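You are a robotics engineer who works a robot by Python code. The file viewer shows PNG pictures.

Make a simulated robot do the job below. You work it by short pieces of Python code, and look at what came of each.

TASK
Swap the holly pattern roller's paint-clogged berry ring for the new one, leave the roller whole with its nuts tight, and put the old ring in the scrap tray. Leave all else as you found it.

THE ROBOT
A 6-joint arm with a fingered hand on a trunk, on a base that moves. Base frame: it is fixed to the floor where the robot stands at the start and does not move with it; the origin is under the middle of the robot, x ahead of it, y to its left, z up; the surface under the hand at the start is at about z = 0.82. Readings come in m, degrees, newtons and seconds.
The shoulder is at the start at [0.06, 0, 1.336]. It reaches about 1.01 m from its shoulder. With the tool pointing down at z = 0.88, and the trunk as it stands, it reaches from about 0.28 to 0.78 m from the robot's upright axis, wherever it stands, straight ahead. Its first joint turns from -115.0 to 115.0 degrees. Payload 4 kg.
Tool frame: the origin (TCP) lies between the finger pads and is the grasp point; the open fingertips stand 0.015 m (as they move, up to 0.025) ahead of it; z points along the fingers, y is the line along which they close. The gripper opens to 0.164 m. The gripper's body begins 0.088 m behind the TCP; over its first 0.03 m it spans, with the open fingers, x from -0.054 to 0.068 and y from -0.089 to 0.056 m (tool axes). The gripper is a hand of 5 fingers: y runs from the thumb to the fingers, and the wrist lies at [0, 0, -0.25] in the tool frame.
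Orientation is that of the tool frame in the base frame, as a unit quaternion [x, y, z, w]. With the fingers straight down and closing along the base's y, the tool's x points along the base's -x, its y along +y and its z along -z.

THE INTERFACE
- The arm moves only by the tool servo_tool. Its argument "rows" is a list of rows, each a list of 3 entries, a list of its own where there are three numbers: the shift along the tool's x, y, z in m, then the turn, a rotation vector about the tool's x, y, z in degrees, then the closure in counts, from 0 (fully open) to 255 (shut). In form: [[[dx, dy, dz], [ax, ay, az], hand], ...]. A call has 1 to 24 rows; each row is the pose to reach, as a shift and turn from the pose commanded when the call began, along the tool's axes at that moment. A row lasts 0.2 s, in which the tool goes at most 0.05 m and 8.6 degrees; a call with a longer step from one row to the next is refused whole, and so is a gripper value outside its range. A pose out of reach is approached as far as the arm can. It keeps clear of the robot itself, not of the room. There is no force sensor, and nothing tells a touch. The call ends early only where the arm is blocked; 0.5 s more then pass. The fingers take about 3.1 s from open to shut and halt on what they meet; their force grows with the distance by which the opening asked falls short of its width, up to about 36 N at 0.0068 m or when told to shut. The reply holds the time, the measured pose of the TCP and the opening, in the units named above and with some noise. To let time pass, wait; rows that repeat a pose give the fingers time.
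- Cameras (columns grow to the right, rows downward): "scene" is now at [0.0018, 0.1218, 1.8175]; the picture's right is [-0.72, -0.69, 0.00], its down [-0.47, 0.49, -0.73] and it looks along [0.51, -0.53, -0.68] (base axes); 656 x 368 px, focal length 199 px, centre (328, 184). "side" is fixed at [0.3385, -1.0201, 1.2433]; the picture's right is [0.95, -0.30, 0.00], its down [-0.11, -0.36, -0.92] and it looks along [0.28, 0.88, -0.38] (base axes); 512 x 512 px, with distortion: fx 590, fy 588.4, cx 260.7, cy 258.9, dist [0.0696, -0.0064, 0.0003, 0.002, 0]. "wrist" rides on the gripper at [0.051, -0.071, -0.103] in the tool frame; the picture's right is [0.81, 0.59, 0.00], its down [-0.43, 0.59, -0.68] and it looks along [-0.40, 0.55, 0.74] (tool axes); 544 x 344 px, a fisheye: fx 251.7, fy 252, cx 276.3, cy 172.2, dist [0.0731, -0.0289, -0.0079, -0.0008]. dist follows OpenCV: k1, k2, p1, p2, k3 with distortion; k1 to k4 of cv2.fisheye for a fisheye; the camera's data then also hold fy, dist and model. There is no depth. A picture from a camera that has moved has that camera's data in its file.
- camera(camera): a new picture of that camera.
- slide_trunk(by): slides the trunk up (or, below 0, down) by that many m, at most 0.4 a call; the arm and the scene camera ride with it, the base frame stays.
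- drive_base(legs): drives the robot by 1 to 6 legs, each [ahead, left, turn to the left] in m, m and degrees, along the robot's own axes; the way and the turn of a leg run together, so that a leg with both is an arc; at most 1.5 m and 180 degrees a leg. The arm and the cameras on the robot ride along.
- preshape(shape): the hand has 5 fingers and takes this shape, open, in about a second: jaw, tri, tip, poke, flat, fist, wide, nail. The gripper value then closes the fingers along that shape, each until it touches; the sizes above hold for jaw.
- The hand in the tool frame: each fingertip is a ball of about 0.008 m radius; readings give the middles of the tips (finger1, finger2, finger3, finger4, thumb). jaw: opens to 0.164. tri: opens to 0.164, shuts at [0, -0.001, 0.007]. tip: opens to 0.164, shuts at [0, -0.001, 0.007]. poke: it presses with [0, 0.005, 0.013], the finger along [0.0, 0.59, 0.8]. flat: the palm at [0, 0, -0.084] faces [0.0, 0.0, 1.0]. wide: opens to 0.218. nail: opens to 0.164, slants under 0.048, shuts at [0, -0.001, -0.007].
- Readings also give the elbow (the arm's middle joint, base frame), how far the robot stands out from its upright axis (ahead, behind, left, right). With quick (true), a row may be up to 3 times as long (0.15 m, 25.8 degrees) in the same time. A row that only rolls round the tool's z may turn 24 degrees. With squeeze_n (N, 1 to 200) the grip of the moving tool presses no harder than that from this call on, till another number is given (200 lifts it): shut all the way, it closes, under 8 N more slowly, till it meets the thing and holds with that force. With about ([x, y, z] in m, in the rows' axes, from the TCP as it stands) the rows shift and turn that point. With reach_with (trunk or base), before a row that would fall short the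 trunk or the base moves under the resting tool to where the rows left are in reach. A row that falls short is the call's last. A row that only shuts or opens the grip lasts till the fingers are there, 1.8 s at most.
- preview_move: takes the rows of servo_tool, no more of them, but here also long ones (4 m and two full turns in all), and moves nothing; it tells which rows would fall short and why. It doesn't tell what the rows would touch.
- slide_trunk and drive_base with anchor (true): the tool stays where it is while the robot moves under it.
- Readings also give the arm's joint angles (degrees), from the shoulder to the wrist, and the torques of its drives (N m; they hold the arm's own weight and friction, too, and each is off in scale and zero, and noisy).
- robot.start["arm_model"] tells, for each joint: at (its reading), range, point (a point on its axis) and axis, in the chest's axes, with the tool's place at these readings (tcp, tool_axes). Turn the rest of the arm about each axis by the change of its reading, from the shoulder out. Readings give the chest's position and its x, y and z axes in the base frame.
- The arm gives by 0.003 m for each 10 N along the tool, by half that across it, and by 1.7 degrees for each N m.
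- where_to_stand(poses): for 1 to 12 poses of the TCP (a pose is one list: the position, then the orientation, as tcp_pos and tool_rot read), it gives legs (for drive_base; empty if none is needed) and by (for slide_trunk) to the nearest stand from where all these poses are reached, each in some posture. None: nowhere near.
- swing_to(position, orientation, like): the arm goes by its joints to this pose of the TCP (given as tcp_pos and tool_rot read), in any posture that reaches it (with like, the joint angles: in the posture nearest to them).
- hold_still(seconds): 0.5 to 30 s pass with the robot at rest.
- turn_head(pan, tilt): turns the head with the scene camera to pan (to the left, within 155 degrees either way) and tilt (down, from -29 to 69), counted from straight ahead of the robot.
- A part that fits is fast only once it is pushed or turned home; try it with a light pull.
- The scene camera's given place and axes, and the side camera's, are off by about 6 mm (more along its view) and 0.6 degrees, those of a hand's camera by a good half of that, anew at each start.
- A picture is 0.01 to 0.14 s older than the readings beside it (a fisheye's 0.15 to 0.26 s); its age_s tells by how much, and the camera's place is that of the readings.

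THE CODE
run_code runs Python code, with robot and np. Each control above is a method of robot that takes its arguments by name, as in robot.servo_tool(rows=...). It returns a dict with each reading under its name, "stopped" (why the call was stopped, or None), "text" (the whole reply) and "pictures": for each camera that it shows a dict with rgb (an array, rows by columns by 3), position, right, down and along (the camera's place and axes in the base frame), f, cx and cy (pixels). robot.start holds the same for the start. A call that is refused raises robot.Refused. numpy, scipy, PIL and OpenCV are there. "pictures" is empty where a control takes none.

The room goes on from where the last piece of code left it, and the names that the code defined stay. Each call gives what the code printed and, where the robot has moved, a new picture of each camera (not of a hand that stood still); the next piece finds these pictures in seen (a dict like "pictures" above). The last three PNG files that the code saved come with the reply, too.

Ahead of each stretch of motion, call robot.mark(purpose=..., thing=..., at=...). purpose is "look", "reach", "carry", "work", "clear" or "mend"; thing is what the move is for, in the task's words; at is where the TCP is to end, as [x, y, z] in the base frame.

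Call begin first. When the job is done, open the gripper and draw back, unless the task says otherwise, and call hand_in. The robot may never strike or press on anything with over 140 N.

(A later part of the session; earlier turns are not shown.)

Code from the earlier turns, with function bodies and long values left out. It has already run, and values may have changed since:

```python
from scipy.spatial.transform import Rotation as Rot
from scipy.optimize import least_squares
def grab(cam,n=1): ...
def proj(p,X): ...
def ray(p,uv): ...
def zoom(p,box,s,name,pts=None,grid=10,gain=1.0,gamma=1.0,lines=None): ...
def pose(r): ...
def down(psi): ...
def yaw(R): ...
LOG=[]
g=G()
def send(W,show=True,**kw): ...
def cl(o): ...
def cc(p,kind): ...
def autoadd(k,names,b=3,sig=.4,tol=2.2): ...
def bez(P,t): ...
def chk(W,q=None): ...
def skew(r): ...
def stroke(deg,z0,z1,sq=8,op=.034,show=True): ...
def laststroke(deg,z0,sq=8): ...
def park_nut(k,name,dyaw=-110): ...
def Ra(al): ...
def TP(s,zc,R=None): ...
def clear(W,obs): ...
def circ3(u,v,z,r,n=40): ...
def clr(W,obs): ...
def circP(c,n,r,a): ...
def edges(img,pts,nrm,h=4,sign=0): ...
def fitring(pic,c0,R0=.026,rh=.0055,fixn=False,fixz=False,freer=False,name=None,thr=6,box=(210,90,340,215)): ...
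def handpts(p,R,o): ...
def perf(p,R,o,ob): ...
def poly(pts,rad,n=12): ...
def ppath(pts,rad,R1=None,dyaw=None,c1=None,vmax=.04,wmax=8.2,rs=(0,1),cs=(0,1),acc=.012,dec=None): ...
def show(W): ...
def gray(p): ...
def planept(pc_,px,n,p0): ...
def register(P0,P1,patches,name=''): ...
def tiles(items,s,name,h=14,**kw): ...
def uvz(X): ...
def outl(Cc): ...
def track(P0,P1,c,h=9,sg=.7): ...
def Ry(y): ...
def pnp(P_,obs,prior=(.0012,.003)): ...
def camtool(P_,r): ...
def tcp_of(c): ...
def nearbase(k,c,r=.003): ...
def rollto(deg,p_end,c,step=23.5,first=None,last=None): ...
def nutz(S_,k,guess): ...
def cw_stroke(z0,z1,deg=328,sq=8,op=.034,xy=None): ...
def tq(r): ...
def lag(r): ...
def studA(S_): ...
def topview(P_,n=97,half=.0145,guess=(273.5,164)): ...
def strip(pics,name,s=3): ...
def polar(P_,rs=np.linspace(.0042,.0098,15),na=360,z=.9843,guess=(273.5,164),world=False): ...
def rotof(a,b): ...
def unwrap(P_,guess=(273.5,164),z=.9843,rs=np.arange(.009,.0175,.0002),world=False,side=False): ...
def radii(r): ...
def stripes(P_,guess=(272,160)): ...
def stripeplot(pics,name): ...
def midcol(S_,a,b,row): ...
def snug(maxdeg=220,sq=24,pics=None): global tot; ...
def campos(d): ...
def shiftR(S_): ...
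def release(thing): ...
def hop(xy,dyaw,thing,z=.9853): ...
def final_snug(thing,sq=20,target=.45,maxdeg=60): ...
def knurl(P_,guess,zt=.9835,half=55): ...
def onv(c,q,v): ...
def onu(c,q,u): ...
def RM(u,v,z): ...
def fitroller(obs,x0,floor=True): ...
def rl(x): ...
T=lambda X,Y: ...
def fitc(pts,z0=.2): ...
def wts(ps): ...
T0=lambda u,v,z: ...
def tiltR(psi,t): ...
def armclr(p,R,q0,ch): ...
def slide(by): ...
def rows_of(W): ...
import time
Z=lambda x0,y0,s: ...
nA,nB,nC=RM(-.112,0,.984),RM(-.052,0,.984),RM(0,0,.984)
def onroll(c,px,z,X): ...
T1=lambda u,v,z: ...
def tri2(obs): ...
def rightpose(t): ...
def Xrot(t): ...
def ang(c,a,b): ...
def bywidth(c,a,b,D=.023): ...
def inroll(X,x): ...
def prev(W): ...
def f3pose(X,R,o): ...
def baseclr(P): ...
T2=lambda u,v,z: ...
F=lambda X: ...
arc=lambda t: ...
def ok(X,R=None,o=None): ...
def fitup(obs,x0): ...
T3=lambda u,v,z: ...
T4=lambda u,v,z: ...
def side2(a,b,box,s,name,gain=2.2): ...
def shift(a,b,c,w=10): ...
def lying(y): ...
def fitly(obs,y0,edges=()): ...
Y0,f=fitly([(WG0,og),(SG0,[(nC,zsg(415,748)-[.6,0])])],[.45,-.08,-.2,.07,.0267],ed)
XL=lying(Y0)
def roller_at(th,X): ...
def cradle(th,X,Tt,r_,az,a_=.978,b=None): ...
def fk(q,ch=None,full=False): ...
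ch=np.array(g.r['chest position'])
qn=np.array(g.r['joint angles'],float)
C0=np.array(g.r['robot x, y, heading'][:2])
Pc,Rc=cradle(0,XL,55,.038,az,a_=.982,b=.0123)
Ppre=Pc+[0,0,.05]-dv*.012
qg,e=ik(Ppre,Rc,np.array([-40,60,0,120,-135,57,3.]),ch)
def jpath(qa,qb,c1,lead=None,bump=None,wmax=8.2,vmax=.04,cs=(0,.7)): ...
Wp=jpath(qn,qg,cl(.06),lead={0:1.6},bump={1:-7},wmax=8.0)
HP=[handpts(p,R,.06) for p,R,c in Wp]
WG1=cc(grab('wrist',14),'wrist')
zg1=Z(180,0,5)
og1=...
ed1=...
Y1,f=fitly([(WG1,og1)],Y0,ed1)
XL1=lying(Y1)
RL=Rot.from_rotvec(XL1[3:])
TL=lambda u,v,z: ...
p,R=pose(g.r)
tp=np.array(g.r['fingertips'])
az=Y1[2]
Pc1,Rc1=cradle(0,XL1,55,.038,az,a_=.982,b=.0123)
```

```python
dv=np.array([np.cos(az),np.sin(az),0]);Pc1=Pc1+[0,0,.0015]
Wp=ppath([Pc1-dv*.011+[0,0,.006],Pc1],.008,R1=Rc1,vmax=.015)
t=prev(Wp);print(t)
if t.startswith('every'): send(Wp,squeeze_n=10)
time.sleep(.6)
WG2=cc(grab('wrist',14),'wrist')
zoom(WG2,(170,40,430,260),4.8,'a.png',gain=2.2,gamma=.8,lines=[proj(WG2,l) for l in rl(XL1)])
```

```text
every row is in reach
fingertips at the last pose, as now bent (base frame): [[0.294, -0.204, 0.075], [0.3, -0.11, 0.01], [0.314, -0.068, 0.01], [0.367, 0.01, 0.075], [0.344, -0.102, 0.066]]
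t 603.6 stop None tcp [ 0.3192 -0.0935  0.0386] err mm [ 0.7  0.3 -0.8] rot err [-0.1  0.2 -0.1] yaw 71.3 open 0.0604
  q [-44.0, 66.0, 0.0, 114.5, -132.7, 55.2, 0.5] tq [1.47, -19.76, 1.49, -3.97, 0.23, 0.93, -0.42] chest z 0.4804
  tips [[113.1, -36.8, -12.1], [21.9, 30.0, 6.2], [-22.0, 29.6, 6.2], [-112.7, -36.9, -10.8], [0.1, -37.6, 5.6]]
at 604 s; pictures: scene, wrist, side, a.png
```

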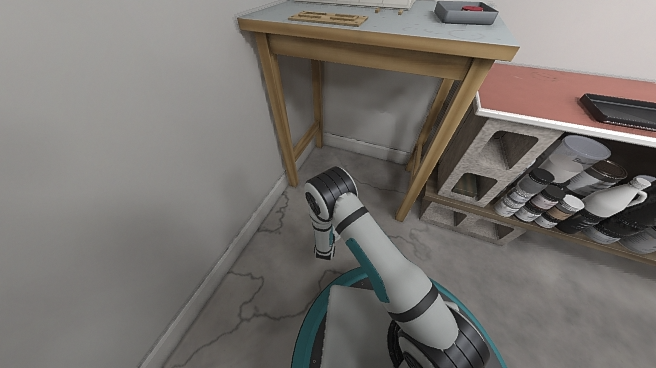

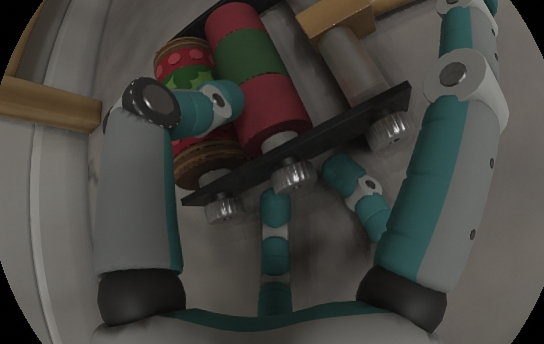

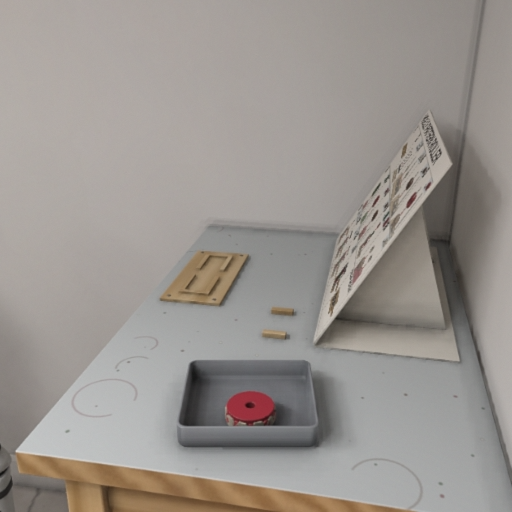

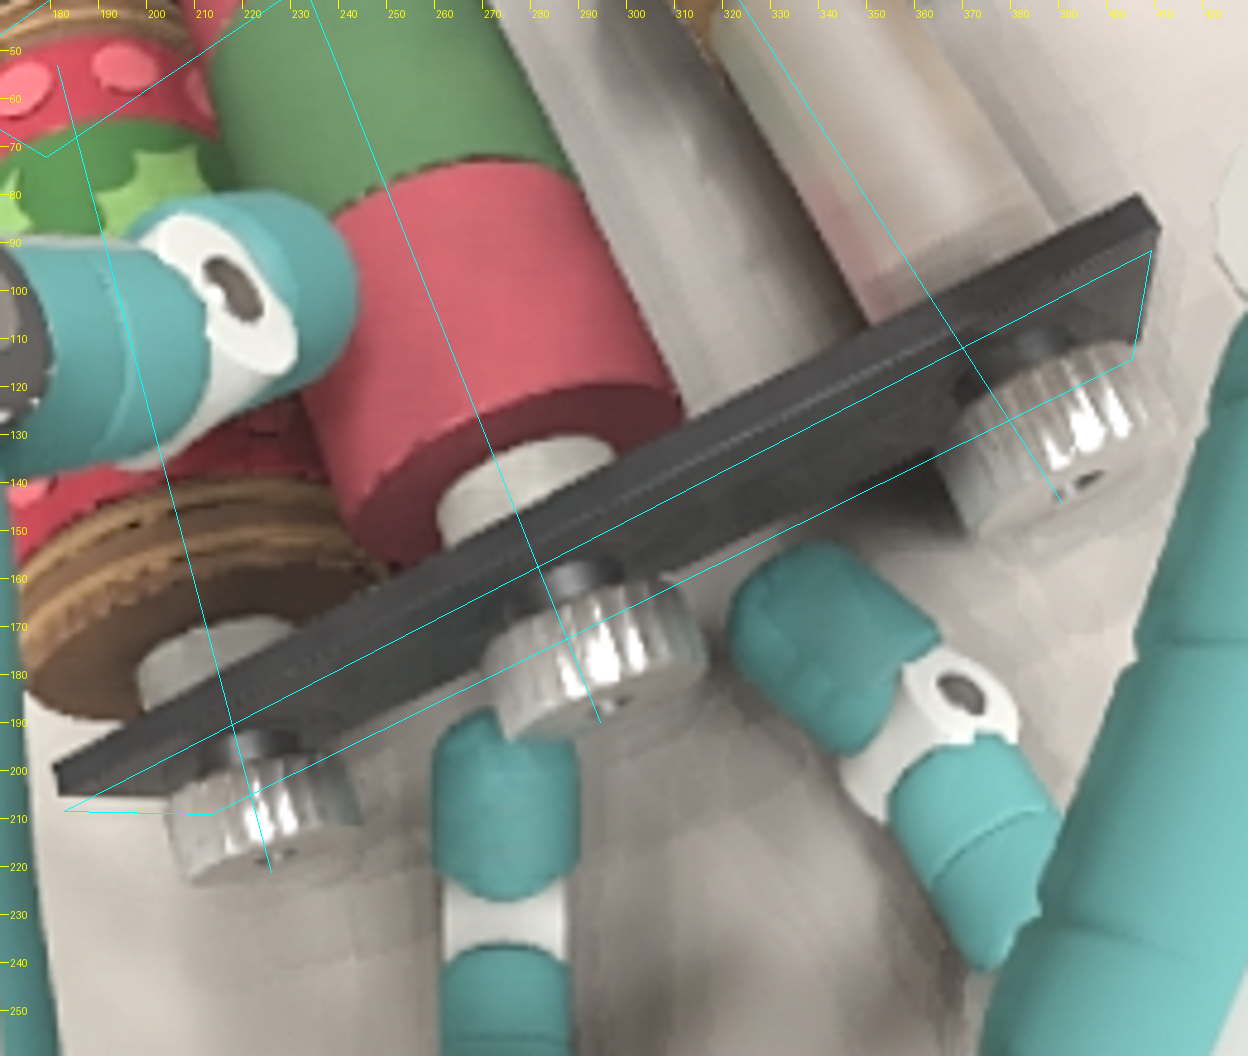

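```python
zg2=Z(170,40,4.8)
og2=[(RM(-.131,.0165,.968),zg2(1161,228)),(RM(-.131,.0165,.964),zg2(1139,194)),(RM(.019,.0165,.968),zg2(60,795)),(RM(.019,.0165,.964),zg2(53,766)),(nA,zg2(1085,482)),(nB,zg2(608,700)),(nC,zg2(270,855))]
ed2=[(WG2,-.052,.0225,zg2(503,20)),(WG2,-.052,.0225,zg2(577,180)),(WG2,-.052,.0225,zg2(678,392)),(WG2,-.052,.0225,zg2(345,505)),(WG2,-.112,.0125,zg2(868,318)),(WG2,-.112,.0125,zg2(1055,220))]
Y2,f=fitly([(WG2,og2)],Y1,ed2);print(Y2,np.degrees(Y2[2:4]),f)
XL2=lying(Y2);p,R=pose(g.r);print('cam in tool',R.inv().apply(WG2['position']-p))
pc=WG2['position']-R.apply([.0512,-.0704,-.102]);print(pc-g.p)
tp=np.array(g.r['fingertips'])
for t in tp[[1,2,4]]: X=pc+R.apply(t);print(np.round(X,4),inroll(X,XL2),np.round(proj(WG2,X)[0],1))
print(zg2(805,615),zg2(506,783))
```

```text
[ 0.4723 -0.0946 -0.3324  0.0866  0.0271] [-19.043    4.9592] [ 1.1 -0.6  1.5  0.1  0.5 -0.5  0.5 -0.2 -2.  -0.2 -0.2  0.6  0.3 -0.   1.2  0.4  0.4 -0.5 -0.1  0.2  0.2  0.7]
cam in tool [ 0.0549 -0.0704 -0.102 ]
[-0.0005 -0.0032 -0.0009]
[ 0.2993 -0.1139  0.0105] [-75.8 -10.1 983.3] [336.3 169.7]
[ 0.3137 -0.0724  0.0108] [-32.  -13.6 983.2] [275.7 198.7]
[ 0.3428 -0.1055  0.0661] [-49.   43.3 944.9] [230.3 106. ]
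[337.2083 167.625 ] [274.9167 202.625 ]
at 604 s; pictures: none, as the robot has not moved
```

```python
kv=np.array([-dv[1],dv[0],0]);P1=g.p+kv*.0013+dv*.002+[0,0,.0005]
send([(P1,Rc1,cl(.06)),(P1,Rc1,cl(.054)),(P1,Rc1,cl(.048)),(P1,Rc1,cl(.042)),(P1,Rc1,cl(.042))],squeeze_n=10)
time.sleep(.8)
WG3=cc(grab('wrist',10),'wrist')
zoom(WG3,(170,40,430,260),4.8,'a.png',gain=2.2,gamma=.8,lines=[proj(WG3,l) for l in rl(XL2)])
```

```text
t 605.8 stop None tcp [ 0.3226 -0.0934  0.0394] err mm [ 1.8 -0.2 -0.5] rot err [-0.1  0.2 -0.1] yaw 71.3 open 0.0412
  q [-43.8, 65.7, 0.0, 114.4, -132.8, 54.8, 0.1] tq [0.67, -17.74, 1.61, -4.2, 0.17, 0.43, -0.35] chest z 0.4804
  tips [[111.9, -36.0, -9.1], [17.2, 21.7, 6.5], [-16.7, 20.6, 5.9], [-109.3, -34.1, -6.9], [0.7, -29.3, 6.8]]
at 606 s; pictures: scene, wrist, side, a.png
```

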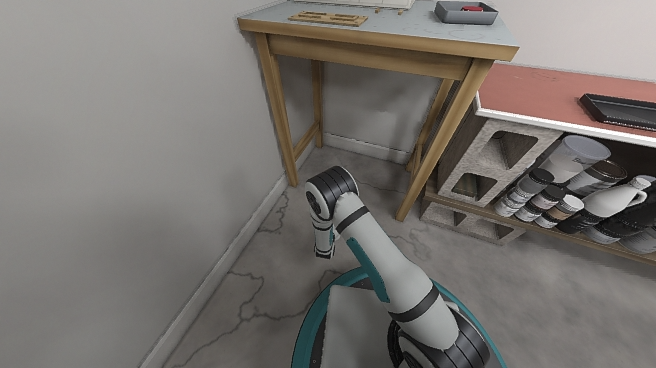

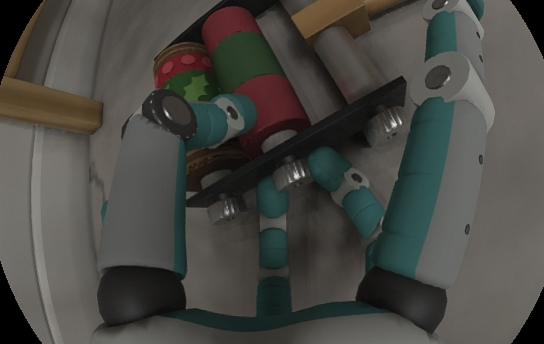

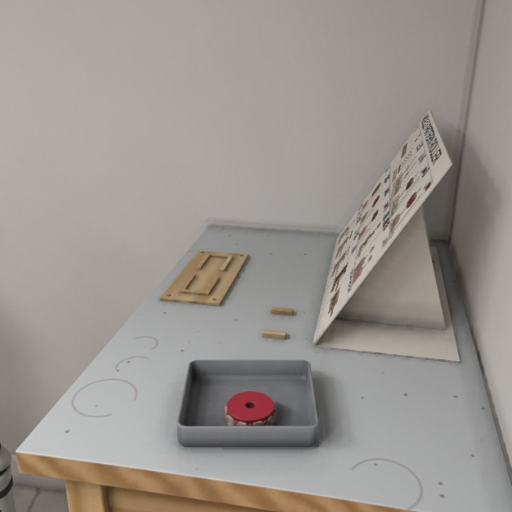

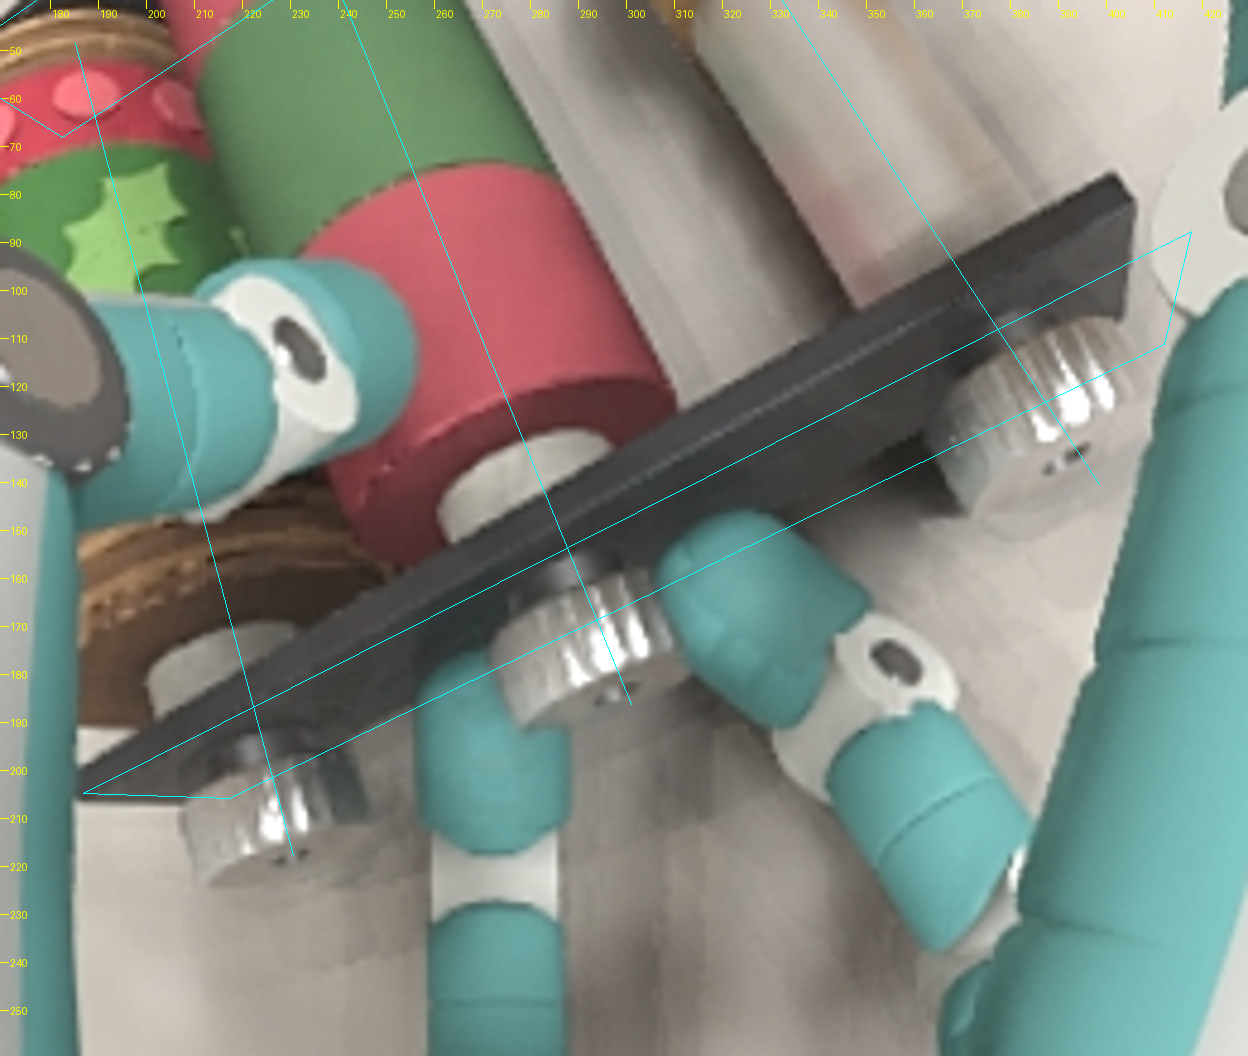

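```python
def fit6(c,o,eds,x0):
    def res(x):
        R=Rot.from_rotvec(x[3:]);e=[]
        for u,r_,q in eds:
            o_,d_=ray(c,q);a=R.apply([0,0,1]);n=np.cross(d_,a);n/=np.linalg.norm(n);e.append((abs((R.apply(RM(u,0,.9))+x[:3]-o_)@n)-r_)/.0007)
        return np.r_[np.concatenate([proj(c,R.apply(m)+x[:3])[0]-q for m,q in o]),e]
    r=least_squares(res,x0,x_scale=[.01]*3+[.1]*3);return r.x,np.round(r.fun,1)
og3=[(RM(-.131,.0165,.968),zg2(1137,206)),(RM(-.131,.0165,.964),zg2(1116,172)),(nA,zg2(1070,458)),(nB,zg2(615,694)),(nC,zg2(292,856))]
ed3=[(-.052,.0225,zg2(470,20)),(-.052,.0225,zg2(562,180)),(-.052,.0225,zg2(670,390)),(-.052,.0225,zg2(340,505)),(-.112,.0125,zg2(857,305)),(-.112,.0125,zg2(1040,200)),(-.112,.0125,zg2(700,60))]
X3_,f=fit6(WG3,og3,ed3,XL2);print(f);R3=Rot.from_rotvec(X3_[3:]);print(R3.as_matrix().T.round(3),[np.round(R3.apply(m)+X3_[:3],4) for m in(nA,nB,nC,RM(0,-.0267,.84),RM(-.131,-.0165,.826))])
p,R=pose(g.r);pc=WG3['position']-R.apply([.0512,-.0704,-.102]);print(pc-g.p)
tp=np.array(g.r['fingertips'])
for t in tp[[1,2,4]]: X=pc+R.apply(t);print(np.round(X,4),inroll(X,X3_),np.round(proj(WG3,X)[0],1))
print(zg2(738,588),zg2(492,727))
X2_,f=fit6(WG2,og2,[e[1:] for e in ed2],XL2);R3=Rot.from_rotvec(X2_[3:]);print(f,R3.as_matrix().T.round(3),[np.round(R3.apply(m)+X2_[:3],4) for m in(nA,nB,nC,RM(0,-.0267,.84),RM(-.131,-.0165,.826))])
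```

```text
[ 0.9 -0.9  1.   0.  -1.2 -0.1 -0.2  0.2  0.4  0.2 -0.4  0.4  0.1  0.5 -0.7  1.1  0. ]
[[ 0.293  0.955  0.053]
 [ 0.032  0.046 -0.998]
 [-0.956  0.294 -0.017]] [array([ 0.2914, -0.148 ,  0.0181]), array([ 0.309 , -0.0907,  0.0213]), array([ 0.3242, -0.041 ,  0.0241]), array([ 0.4627, -0.0821, -0.0002]), array([ 0.4374, -0.2117,  0.0033])]
[-0.0008 -0.002   0.0003]
[ 0.3076 -0.1092  0.0188] [-70.2  -1.6 979.9] [322.4 164.1]
[ 0.3187 -0.0772  0.02  ] [-36.4  -2.2 978.7] [273.9 187.8]
[ 0.341  -0.1031  0.0603] [-52.4  38.5 949.1] [242.6 115.7]
[323.25 162.  ] [272.     190.9583]
[ 0.9 -0.8  1.3  0.1  0.2 -1.   0.5 -0.6 -1.5 -0.1  0.2  0.8 -0.1  0.6  1.2  0.1  0.1  0.2 -0.1  0.6] [[ 0.322  0.942  0.098]
 [-0.009  0.107 -0.994]
 [-0.947  0.319  0.043]] [array([ 0.2864, -0.1487,  0.0171]), array([ 0.3056, -0.0922,  0.023 ]), array([ 0.3224, -0.0432,  0.0281]), array([ 0.4585, -0.0863, -0.0046]), array([ 0.4297, -0.2152, -0.0079])]
at 606 s; pictures: none, as the robot has not moved
```

```python
print(len(LOG))
sm=[l for l in LOG if l['opening']<.03 and l['tcp_pos'][2]>.95 and l['tcp_pos'][2]<1.0]
for l in sm[::max(1,len(sm)//10)]: print(l['time_s'],l['shape'],l['opening'],l['tcp_pos'][2],np.round(np.linalg.norm(np.array(l['fingertips'])[:,:2],axis=1)*1000,1))
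WG3=cc(grab('wrist',20),'wrist')
R3=Rot.from_rotvec(X3_[3:]);ring=lambda z,r_:proj(WG3,[R3.apply(RM(-.052+r_*np.cos(a),r_*np.sin(a),z))+X3_[:3] for a in np.linspace(0,2*np.pi,40)])
zoom(WG3,(245,130,365,220),10,'a.png',gain=2.4,gamma=.8,lines=[ring(.984,.013),ring(.974,.013)])
```

```text
238
15.9 jaw 0.0205 0.9865 [15.6 17.8 18.3 18.  15.4]
78.9 jaw 0.0206 0.9855 [17.  18.1 18.  16.4 16.3]
154.9 jaw 0.0216 0.9864 [18.5 17.4 19.  19.2 18.6]
364.5 jaw 0.0207 0.9836 [16.1 18.6 18.9 18.  16. ]
373.4 jaw 0.0292 0.9871 [19.2 21.3 20.4 20.  19.9]
396.3 jaw 0.022 0.9884 [17.7 17.7 18.1 18.9 17.2]
435.8 jaw 0.0227 0.9867 [18.8 17.7 16.3 17.9 17.7]
448.0 jaw 0.0218 0.985 [17.9 18.2 16.8 16.1 15.2]
505.0 jaw 0.0212 0.9842 [17.6 18.4 18.8 17.3 16. ]
515.7 jaw 0.0175 0.9846 [14.6 17.  17.4 14.1 13.5]
529.9 jaw 0.0187 0.9839 [11.3 15.6 17.9 17.4 15. ]
at 606 s; pictures: a.png
```

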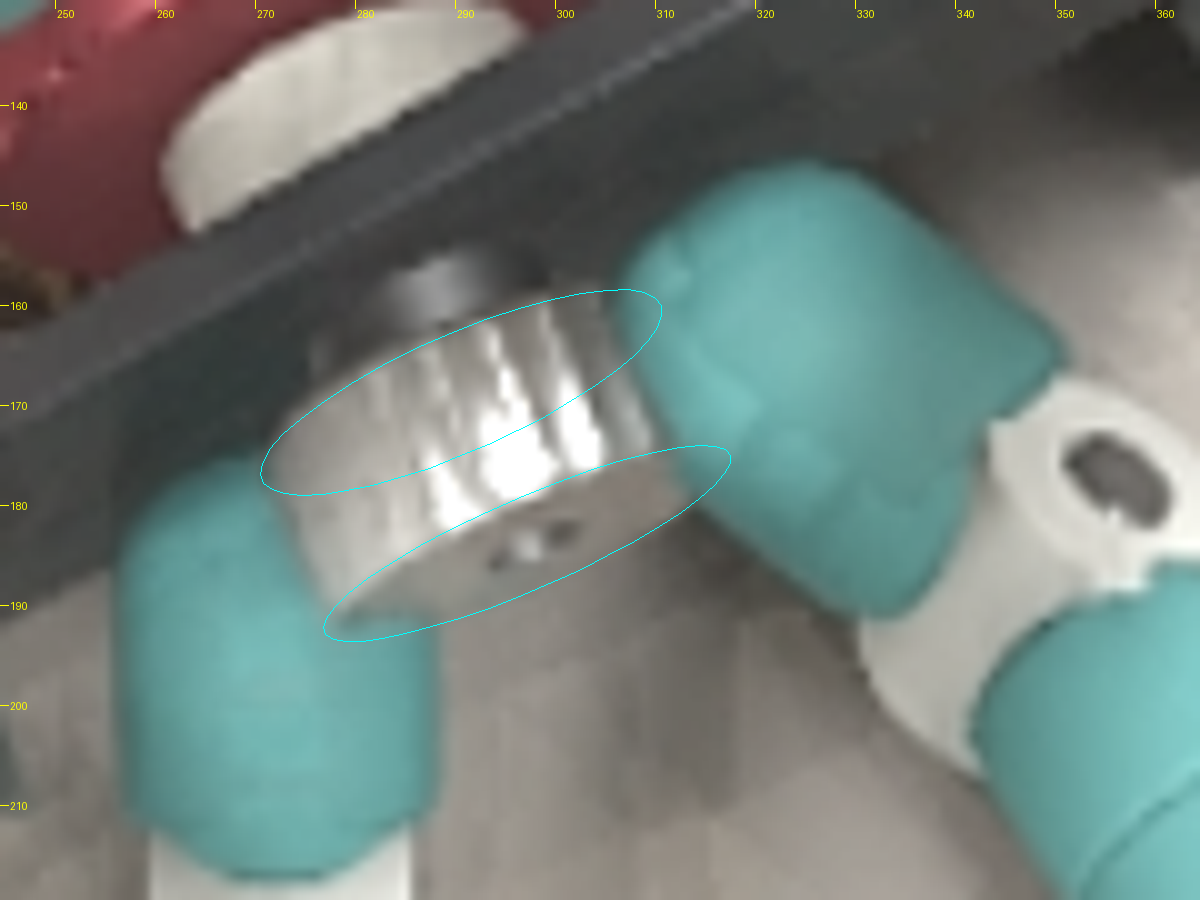

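```python
P2=P1+[0,0,-.0075]-dv*.001
send([(P1+(P2-P1)*.5,Rc1,cl(.042)),(P2,Rc1,cl(.042)),(P2,Rc1,cl(.042)),(P2,Rc1,cl(.035)),(P2,Rc1,cl(.035))],squeeze_n=8)
time.sleep(.8)
WG4=cc(grab('wrist',14),'wrist')
zoom(WG4,(170,40,430,260),4.8,'a.png',gain=2.2,gamma=.8)
```

```text
t 607.8 stop None tcp [ 0.3211 -0.0919  0.0362] err mm [1.2 1.  3.8] rot err [-0.   0.1  0. ] yaw 71.4 open 0.0329
  q [-44.1, 66.7, 0.0, 113.8, -132.6, 55.1, 0.5] tq [1.5, -15.16, 1.29, -3.35, 0.05, -0.68, -0.4] chest z 0.4805
  tips [[111.9, -36.0, -9.1], [16.3, 14.4, 4.9], [-15.0, 13.9, 4.9], [-110.8, -36.2, -9.7], [0.0, -25.9, 7.0]]
at 608 s; pictures: scene, wrist, side, a.png
```

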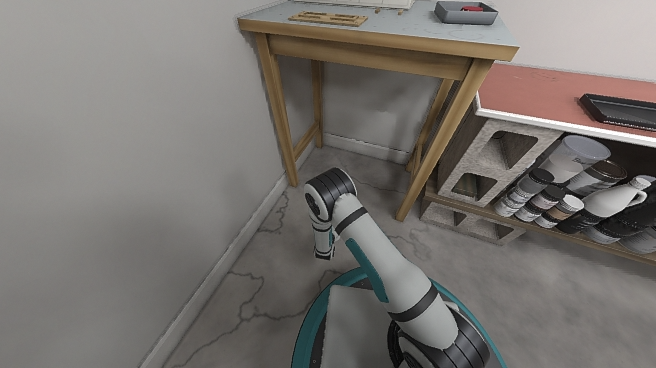

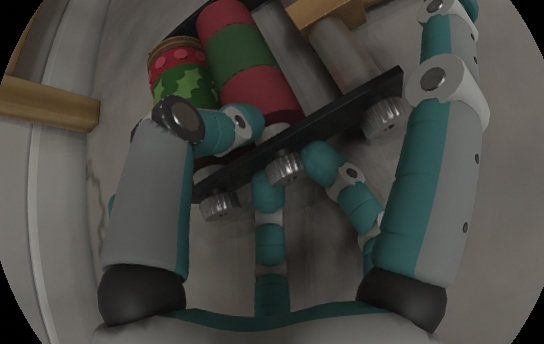

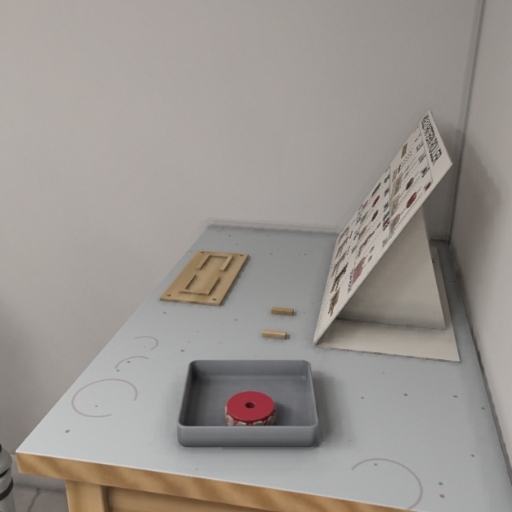

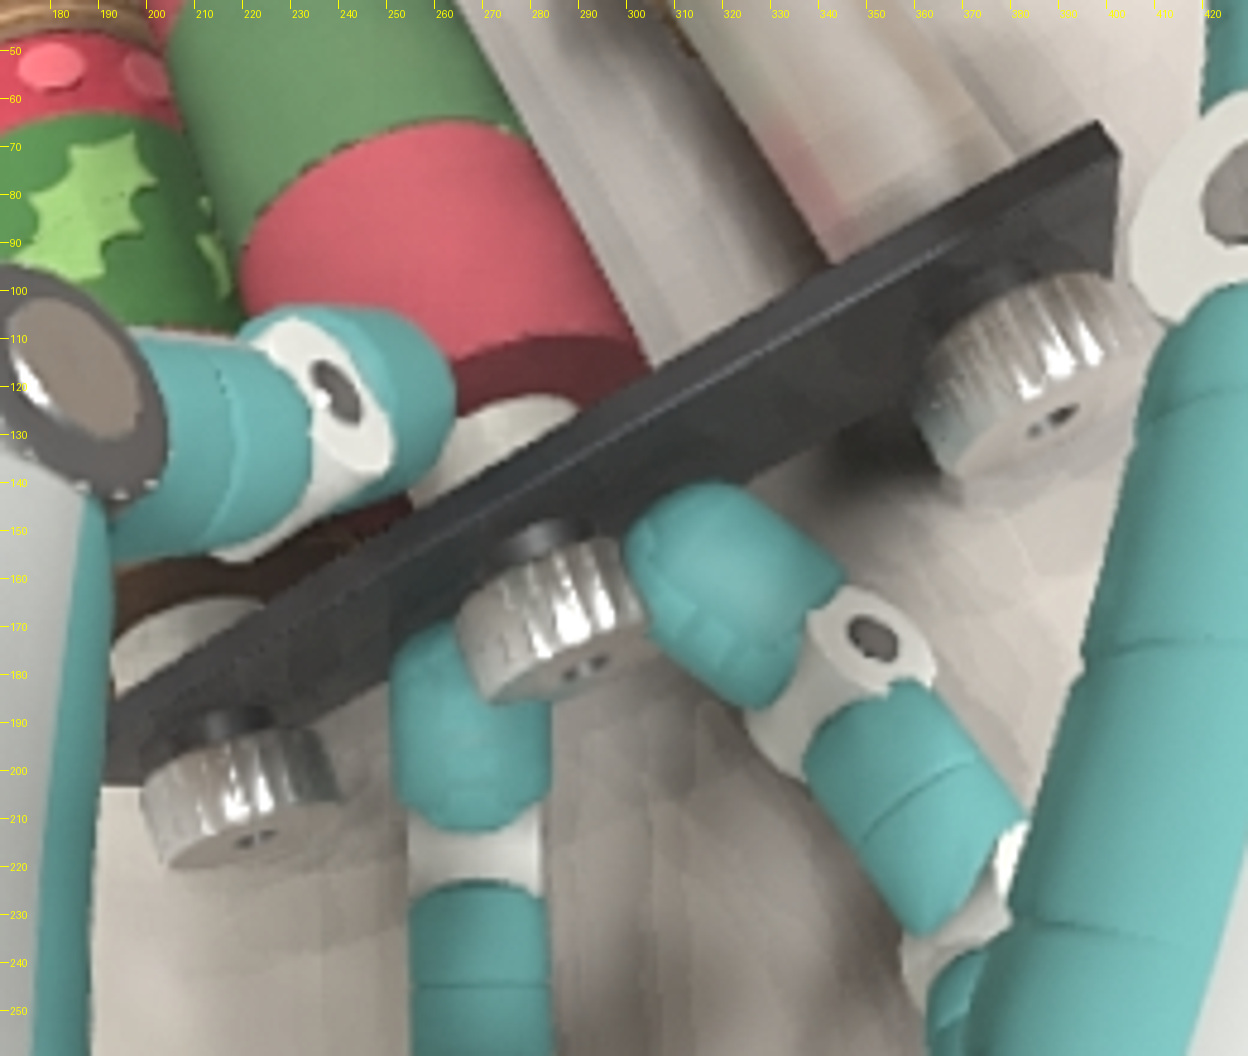

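```python
og4=[(RM(-.131,.0165,.968),zg2(1121,155)),(RM(-.131,.0165,.964),zg2(1098,120)),(nA,zg2(1055,420)),(nB,zg2(586,668)),(nC,zg2(256,839))]
ed4=[(-.052,.0225,zg2(472,20)),(-.052,.0225,zg2(535,140)),(-.052,.0225,zg2(648,355)),(-.112,.0125,zg2(828,258)),(-.112,.0125,zg2(1010,155)),(-.112,.0125,zg2(685,40))]
X4_,f=fit6(WG4,og4,ed4,X3_);print(f);R3=Rot.from_rotvec(X4_[3:]);print(R3.as_matrix().T.round(3),[np.round(R3.apply(m)+X4_[:3],4) for m in(nA,nB,nC,RM(0,-.0267,.84),RM(-.131,-.0165,.826))])
p,R=pose(g.r);pc=WG4['position']-R.apply([.0512,-.0704,-.102]);print(pc-g.p)
tp=np.array(g.r['fingertips'])
for t in tp[[1,2,4]]: X=pc+R.apply(t);print(np.round(X,4),inroll(X,X4_),np.round(proj(WG4,X)[0],1))
print(zg2(705,562),zg2(471,700))
# finger 2's joints, from its picture and its known plane
def inplane(c,px,ang):
    n=R.apply([-np.sin(np.radians(ang)),np.cos(np.radians(ang)),0]);o,d=ray(c,px);X=o+d*((pc-o)@n)/(d@n);return X,R.inv().apply(X-pc)
for nm,px in(('tip',(705,562)),('distal joint',(832,685)),('mid end',(975,875))):
    X,t=inplane(WG4,zg2(*px),54);print(nm,np.round(X,4),round(np.hypot(*t[:2]),4),round(t[2],4))
```

```text
[ 0.2 -0.9  0.5  0.6 -0.7 -0.   0.1  0.   0.1  0.2  0.  -0.3  0.1 -0.3  0.3  0.1]
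[[ 0.288  0.955  0.072]
 [-0.04   0.087 -0.995]
 [-0.957  0.284  0.063]] [array([ 0.2935, -0.1484,  0.0179]), array([ 0.3108, -0.0911,  0.0222]), array([ 0.3258, -0.0415,  0.026 ]), array([ 0.4625, -0.0801, -0.0097]), array([ 0.4385, -0.21  , -0.0099])]
[-0.0006 -0.0012  0.0025]
[ 0.31   -0.1082  0.0203] [-68.6  -0.4 979.8] [314.7 158.8]
[ 0.3203 -0.0786  0.0207] [-37.4  -2.3 978.3] [269.1 181.8]
[ 0.3388 -0.1007  0.0521] [-50.9  31.6 956.4] [245.4 121. ]
[316.375  156.5833] [267.625  185.3333]
tip [ 0.3139 -0.1082  0.01  ] 0.0256 0.014
distal joint [ 0.2915 -0.1095  0.0104] 0.04 -0.0033
mid end [ 0.2638 -0.1081  0.0164] 0.0529 -0.0285
at 608 s; pictures: none, as the robot has not moved
```

```python
Y4,f=fitly([(WG4,og4)],Y2,[(WG4,)+e for e in ed4]);print(Y4,np.degrees(Y4[2:4]),f)
XL4=lying(Y4);az=Y4[2];dv=np.array([np.cos(az),np.sin(az),0]);kv=np.array([-dv[1],dv[0],0]);RL=Rot.from_rotvec(XL4[3:]);TL=lambda u,v,z:RL.apply(RM(u,v,z))+XL4[:3]
def handat(M,Tt,r_,az_=None):
    a=az if az_ is None else az_;k=np.array([-np.sin(a),np.cos(a),0])
    Rh=Rot.from_rotvec(-k*np.radians(Tt))*down(np.degrees(a)+90);return (np.array(M)-Rh.apply([0,.809*r_,.007]),Rh,cl(2*r_-.016))
def Mf(u,a,z): X=TL(u,0,a);X[2]=z;return X
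M0=g.p+g.R.apply([0,.809*.0255,.007]);print(M0,inroll(M0,XL4))
az0=np.radians(yaw(g.R)-90) if False else np.arctan2(*(g.R.apply([0,0,1])[[1,0]]))
key=[(M0+[0,0,.005],55,.030,az0),(M0+[0,0,.008]-dv*.004,55,.034,az0),(Mf(-.052,.997,.026),53,.036,az0),(Mf(-.050,1.004,.032),49,.042,az),(Mf(-.045,1.005,.034),44.5,.050,az),(Mf(-.038,1.005,.033),40,.058,az),(Mf(-.032,1.004,.028),36,.065,az),(Mf(-.0286,1.001,.021),33,.0714,az),(Mf(-.0286,.998,.015),32,.0714,az),(Mf(-.0286,.997,.013),32,.0714,az)]
Wp=[handat(*k) for k in key];Q=chk(Wp);print(np.round(Q));t=prev(Wp);print(t)
robot.mark(purpose="mend",thing="holly pattern roller's nuts, fork under them",at=[float(v) for v in handat(Mf(-.0286,.98,.01),32,.061)[0]])
if t.startswith('every'): send(Wp,squeeze_n=20)
time.sleep(.8)
WG5=cc(grab('wrist',14),'wrist')
zoom(WG5,(150,30,450,280),4.2,'a.png',gain=2.2,gamma=.8,lines=[proj(WG5,l) for l in rl(XL4)])
```

```text
[ 0.4773 -0.087  -0.2929  0.0706  0.0256] [-16.7844   4.0436] [ 0.8 -0.6  1.1  0.6 -1.2 -0.3 -0.  -0.3  0.2 -0.1  0.9  0.5  0.4 -0.2 -0.1  0.1 -0.5 -0.3]
[ 0.3141 -0.0909  0.0115] [-51.7 -10.5 981.2]
rows 10 q min [ -44.   54.    0.  109. -135.   22.  -24.] max [ -37.   66.    0.  120. -120.   55.    1.] end [ -37.   56.    0.  109. -121.   22.  -24.]
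[[ -44.   66.    0.  114. -133.   55.    1.]
 [ -44.   65.    0.  115. -133.   55.    0.]
 [ -44.   63.    0.  118. -132.   53.    0.]
 [ -43.   59.    0.  120. -135.   48.   -1.]
 [ -41.   56.    0.  119. -133.   41.   -5.]
 [ -40.   55.    0.  117. -130.   34.  -10.]
 [ -39.   54.    0.  114. -126.   28.  -16.]
 [ -37.   55.    0.  111. -121.   24.  -22.]
 [ -37.   56.    0.  109. -120.   22.  -24.]
 [ -37.   56.    0.  109. -121.   22.  -24.]]
every row is in reach
fingertips at the last pose, as now bent (base frame): [[0.342, -0.191, 0.076], [0.336, -0.09, 0.037], [0.345, -0.061, 0.037], [0.406, 0.021, 0.075], [0.374, -0.085, 0.057]]
t 610.3 stop None tcp [ 0.3509 -0.0779  0.0474] err mm [ 2.2  0.2 -2.1] rot err [0.2 0.5 0.3] yaw 73.5 open 0.1188
  q [-36.6, 56.4, 0.0, 108.8, -119.7, 21.6, -24.8] tq [-0.7, -20.99, 1.74, -5.23, 0.04, 0.35, -0.3] chest z 0.4799
  tips [[112.5, -37.4, -10.7], [38.5, 54.3, 6.1], [-47.1, 64.7, 4.6], [-112.7, -37.2, -11.2], [0.3, -65.3, 6.9]]
at 610 s; pictures: scene, wrist, side, a.png
```

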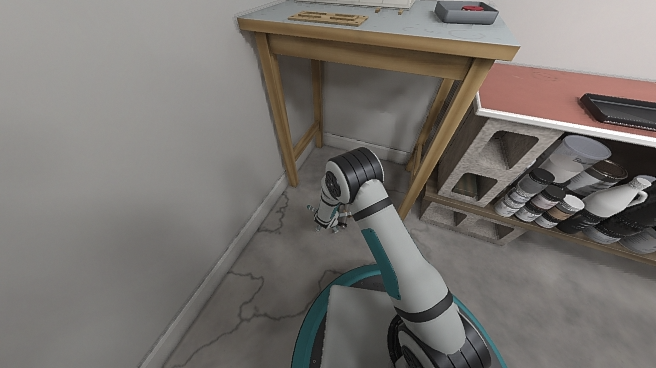

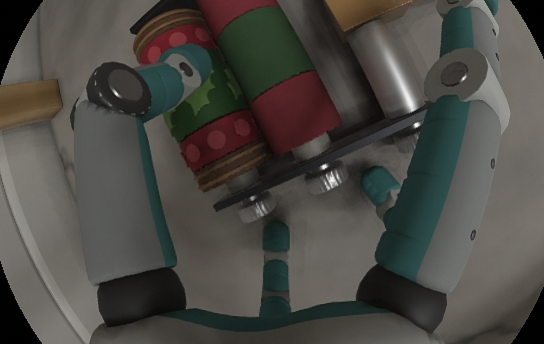

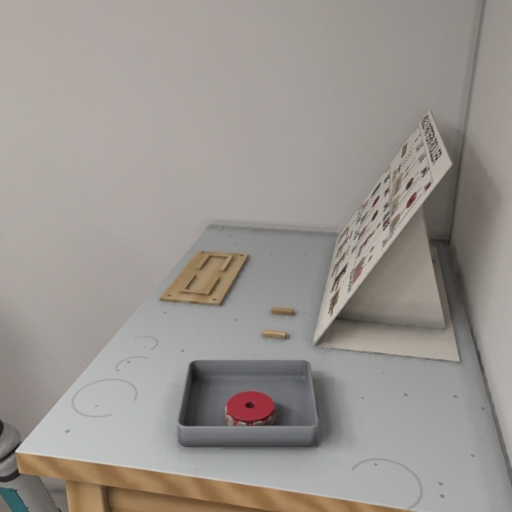

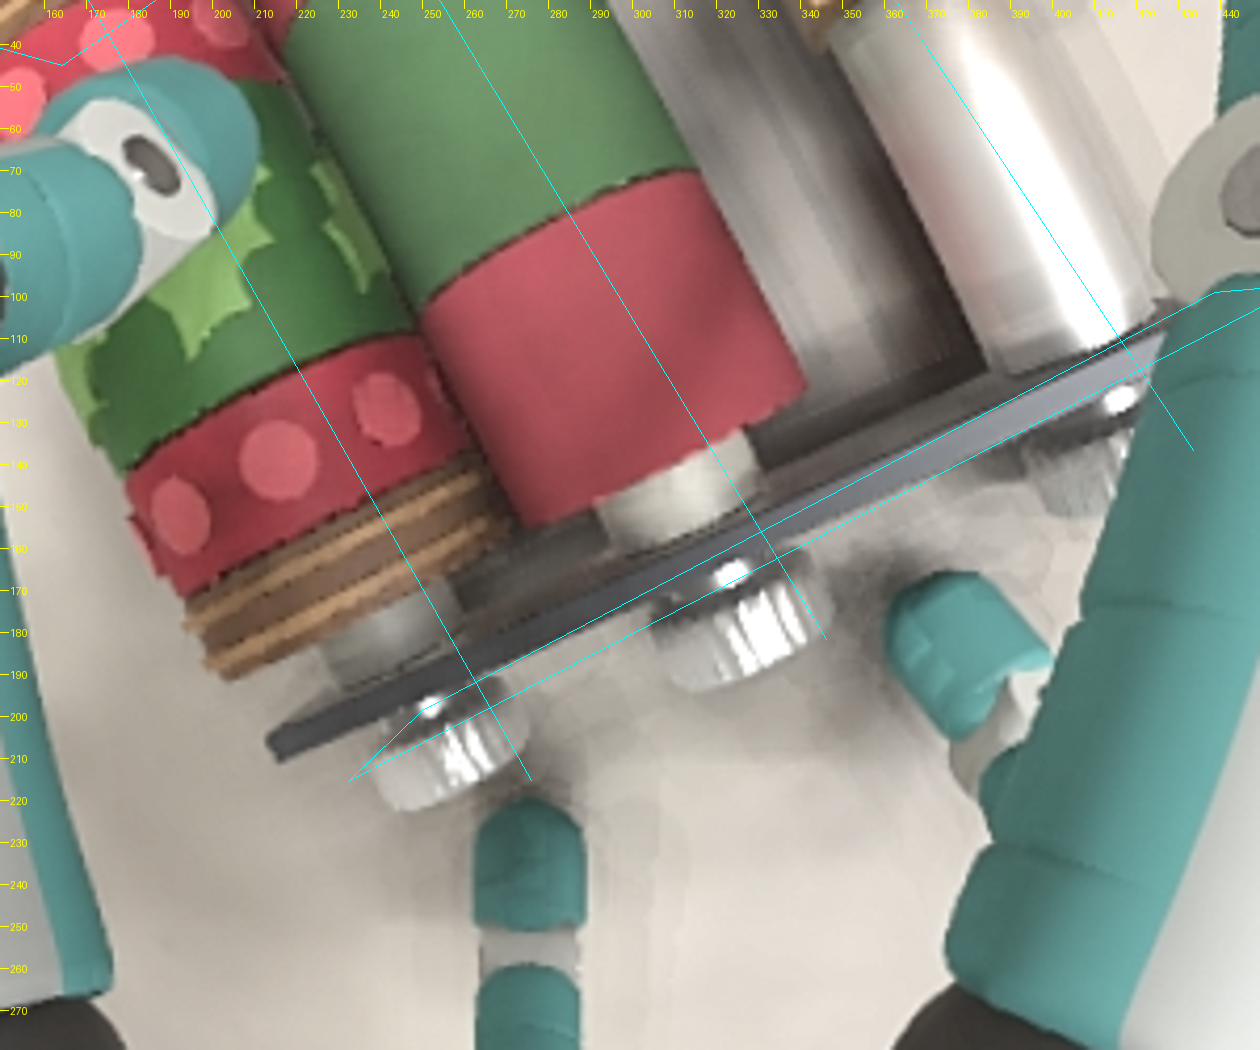

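```python
zg5=Z(150,30,4.2)
og5=[(RM(.019,.0165,.968),zg5(279,763)),(RM(.019,.0165,.964),zg5(264,737)),(nB,zg5(755,657)),(nC,zg5(463,777)),(RM(-.052,0,.953),zg5(667,457))]
ed5=[(WG5,-.052,.0225,zg5(620,5)),(WG5,-.052,.0225,zg5(700,175)),(WG5,-.052,.0225,zg5(805,385)),(WG5,-.052,.0225,zg5(420,310)),(WG5,-.052,.0225,zg5(528,523)),(WG5,-.112,.0125,zg5(840,60)),(WG5,-.112,.0125,zg5(990,368)),(WG5,-.112,.0125,zg5(1150,310)),(WG5,0,.026,zg5(128,475)),(WG5,0,.026,zg5(58,375))]
Y5,f=fitly([(WG5,og5)],Y4,ed5);print(Y5,np.degrees(Y5[2:4]),f)
XL5=lying(Y5);p,R=pose(g.r);pc=WG5['position']-R.apply([.0512,-.0704,-.102]);print(pc-g.p,p-g.p)
for a in(54,126):
  for r_ in(.0674,.0714):
    X=pc+R.apply([r_*np.cos(np.radians(a)),r_*np.sin(np.radians(a)),.007]);print(a,r_,np.round(X,4),inroll(X,XL5),np.round(proj(WG5,X)[0],1))
print(zg5(945,630),zg5(530,855))
zoom(WG5,(150,30,450,280),4.2,'a.png',gain=2.2,gamma=.8,lines=[proj(WG5,l) for l in rl(XL5)])
```

```text
[ 0.483  -0.0897 -0.3603  0.0874  0.0275] [-20.6424   5.0099] [-0.4  0.1  0.3  0.9  0.3 -1.1 -0.9 -1.   0.   1.2  1.2 -0.2 -0.  -0.3 -0.6  0.1  0.1 -1.1 -0.8  2.5  0.4  0.7]
[-0.0005 -0.0002 -0.0011] [ 0.0022  0.0002 -0.0021]
54 0.0674 [ 0.2959 -0.1041  0.014 ] [-80.4  -6.5 996. ] [377.7 181.5]
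54 0.0714 [ 0.2926 -0.1056  0.0123] [-83.   -7.9 998.5] [382.6 182.8]
126 0.0674 [ 0.3184 -0.0281  0.014 ] [  -1.6  -13.4 1001.7] [276.9 226.5]
126 0.0714 [ 0.3164 -0.0251  0.0123] [   0.4  -15.2 1004.6] [276.9 229.5]
[374.5 179.5] [275.6905 233.0714]
at 610 s; pictures: a.png
```

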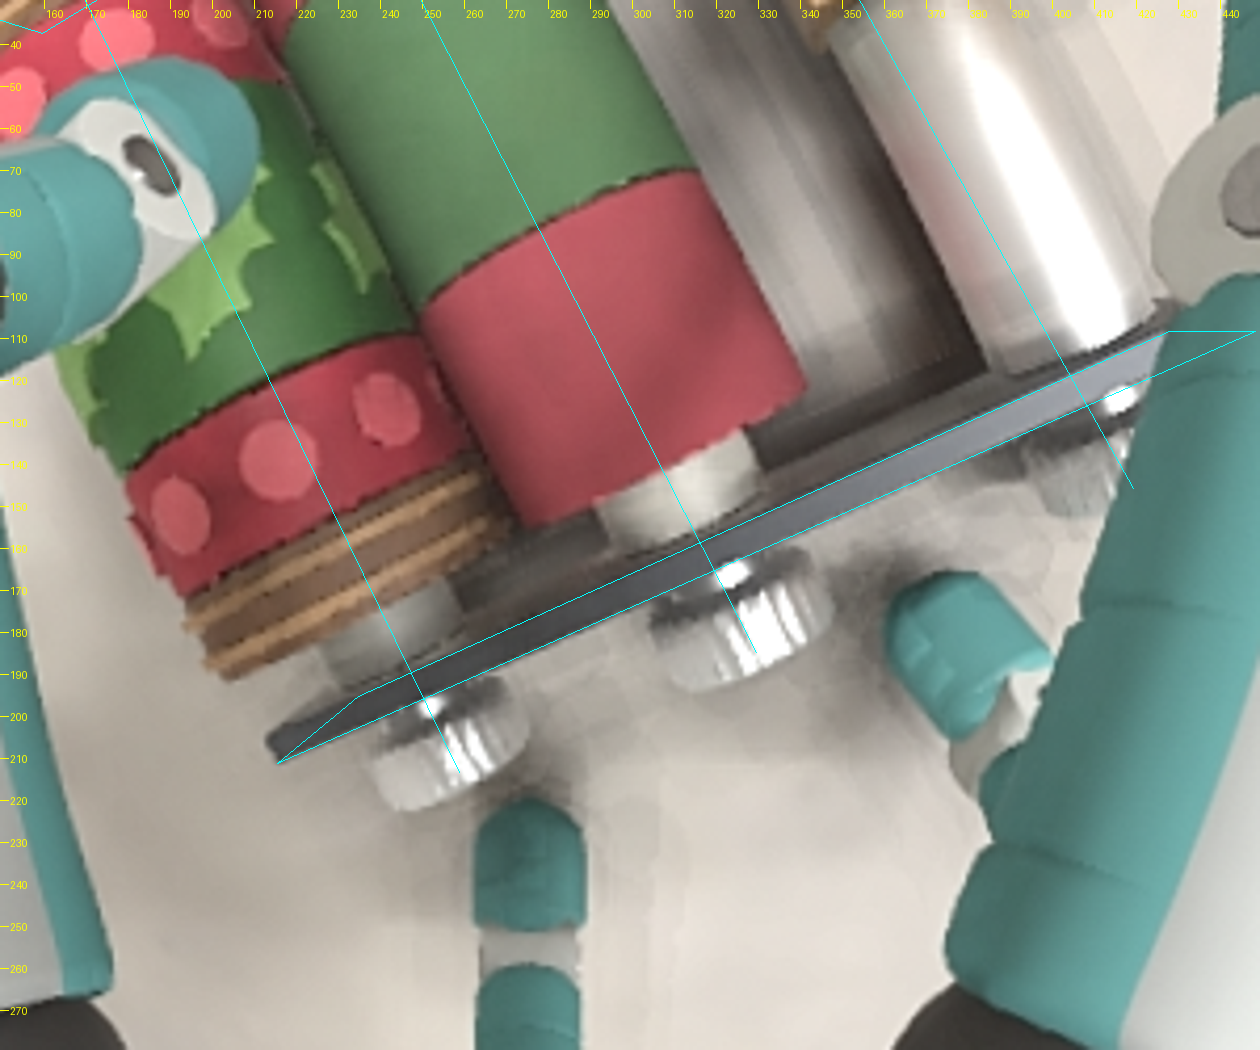

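```python
print(prev([(g.p,g.R,g.c)]))
XL4=XL5;az=Y5[2];dv=np.array([np.cos(az),np.sin(az),0]);kv=np.array([-dv[1],dv[0],0]);RL=Rot.from_rotvec(XL5[3:]);TL=lambda u,v,z:RL.apply(RM(u,v,z))+XL5[:3]
key=[(Mf(-.036,1.001,.0165),32,.0714),(Mf(-.029,.999,.0165),32,.074),(Mf(-.0286,.994,.0145),32,.074),(Mf(-.0286,.987,.0135),32,.074),(Mf(-.0286,.982,.013),32,.074),(Mf(-.0286,.981,.013),32,.074)]
Wp=[handat(*k) for k in key];send(Wp,squeeze_n=20);time.sleep(.8)
print(prev([(g.p,g.R,g.c)]))
WG6=cc(grab('wrist',14),'wrist')
zoom(WG6,(150,30,450,280),4.2,'a.png',gain=2.2,gamma=.8,lines=[proj(WG6,l) for l in rl(XL5)])
```

```text
every row is in reach
fingertips at the last pose, as now bent (base frame): [[0.341, -0.193, 0.078], [0.296, -0.103, 0.013], [0.312, -0.015, 0.01], [0.406, 0.023, 0.078], [0.409, -0.096, 0.079]]
t 611.8 stop None tcp [ 0.3726 -0.078   0.0492] err mm [ 0.7  0.3 -1.5] rot err [-0.1  0.1  0.3] yaw 69.7 open 0.1314
  q [-36.6, 57.9, 0.0, 103.9, -107.6, 21.7, -34.0] tq [1.04, -22.2, 1.82, -6.63, -0.04, 0.85, -0.27] chest z 0.4804
  tips [[112.5, -37.4, -10.7], [44.2, 59.7, 6.2], [-43.3, 60.4, 7.4], [-112.7, -37.2, -11.2], [-0.5, -74.3, 7.3]]
every row is in reach
fingertips at the last pose, as now bent (base frame): [[0.357, -0.193, 0.079], [0.314, -0.103, 0.013], [0.344, -0.02, 0.012], [0.436, 0.019, 0.079], [0.435, -0.101, 0.083]]
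at 612 s; pictures: scene, wrist, side, a.png
```

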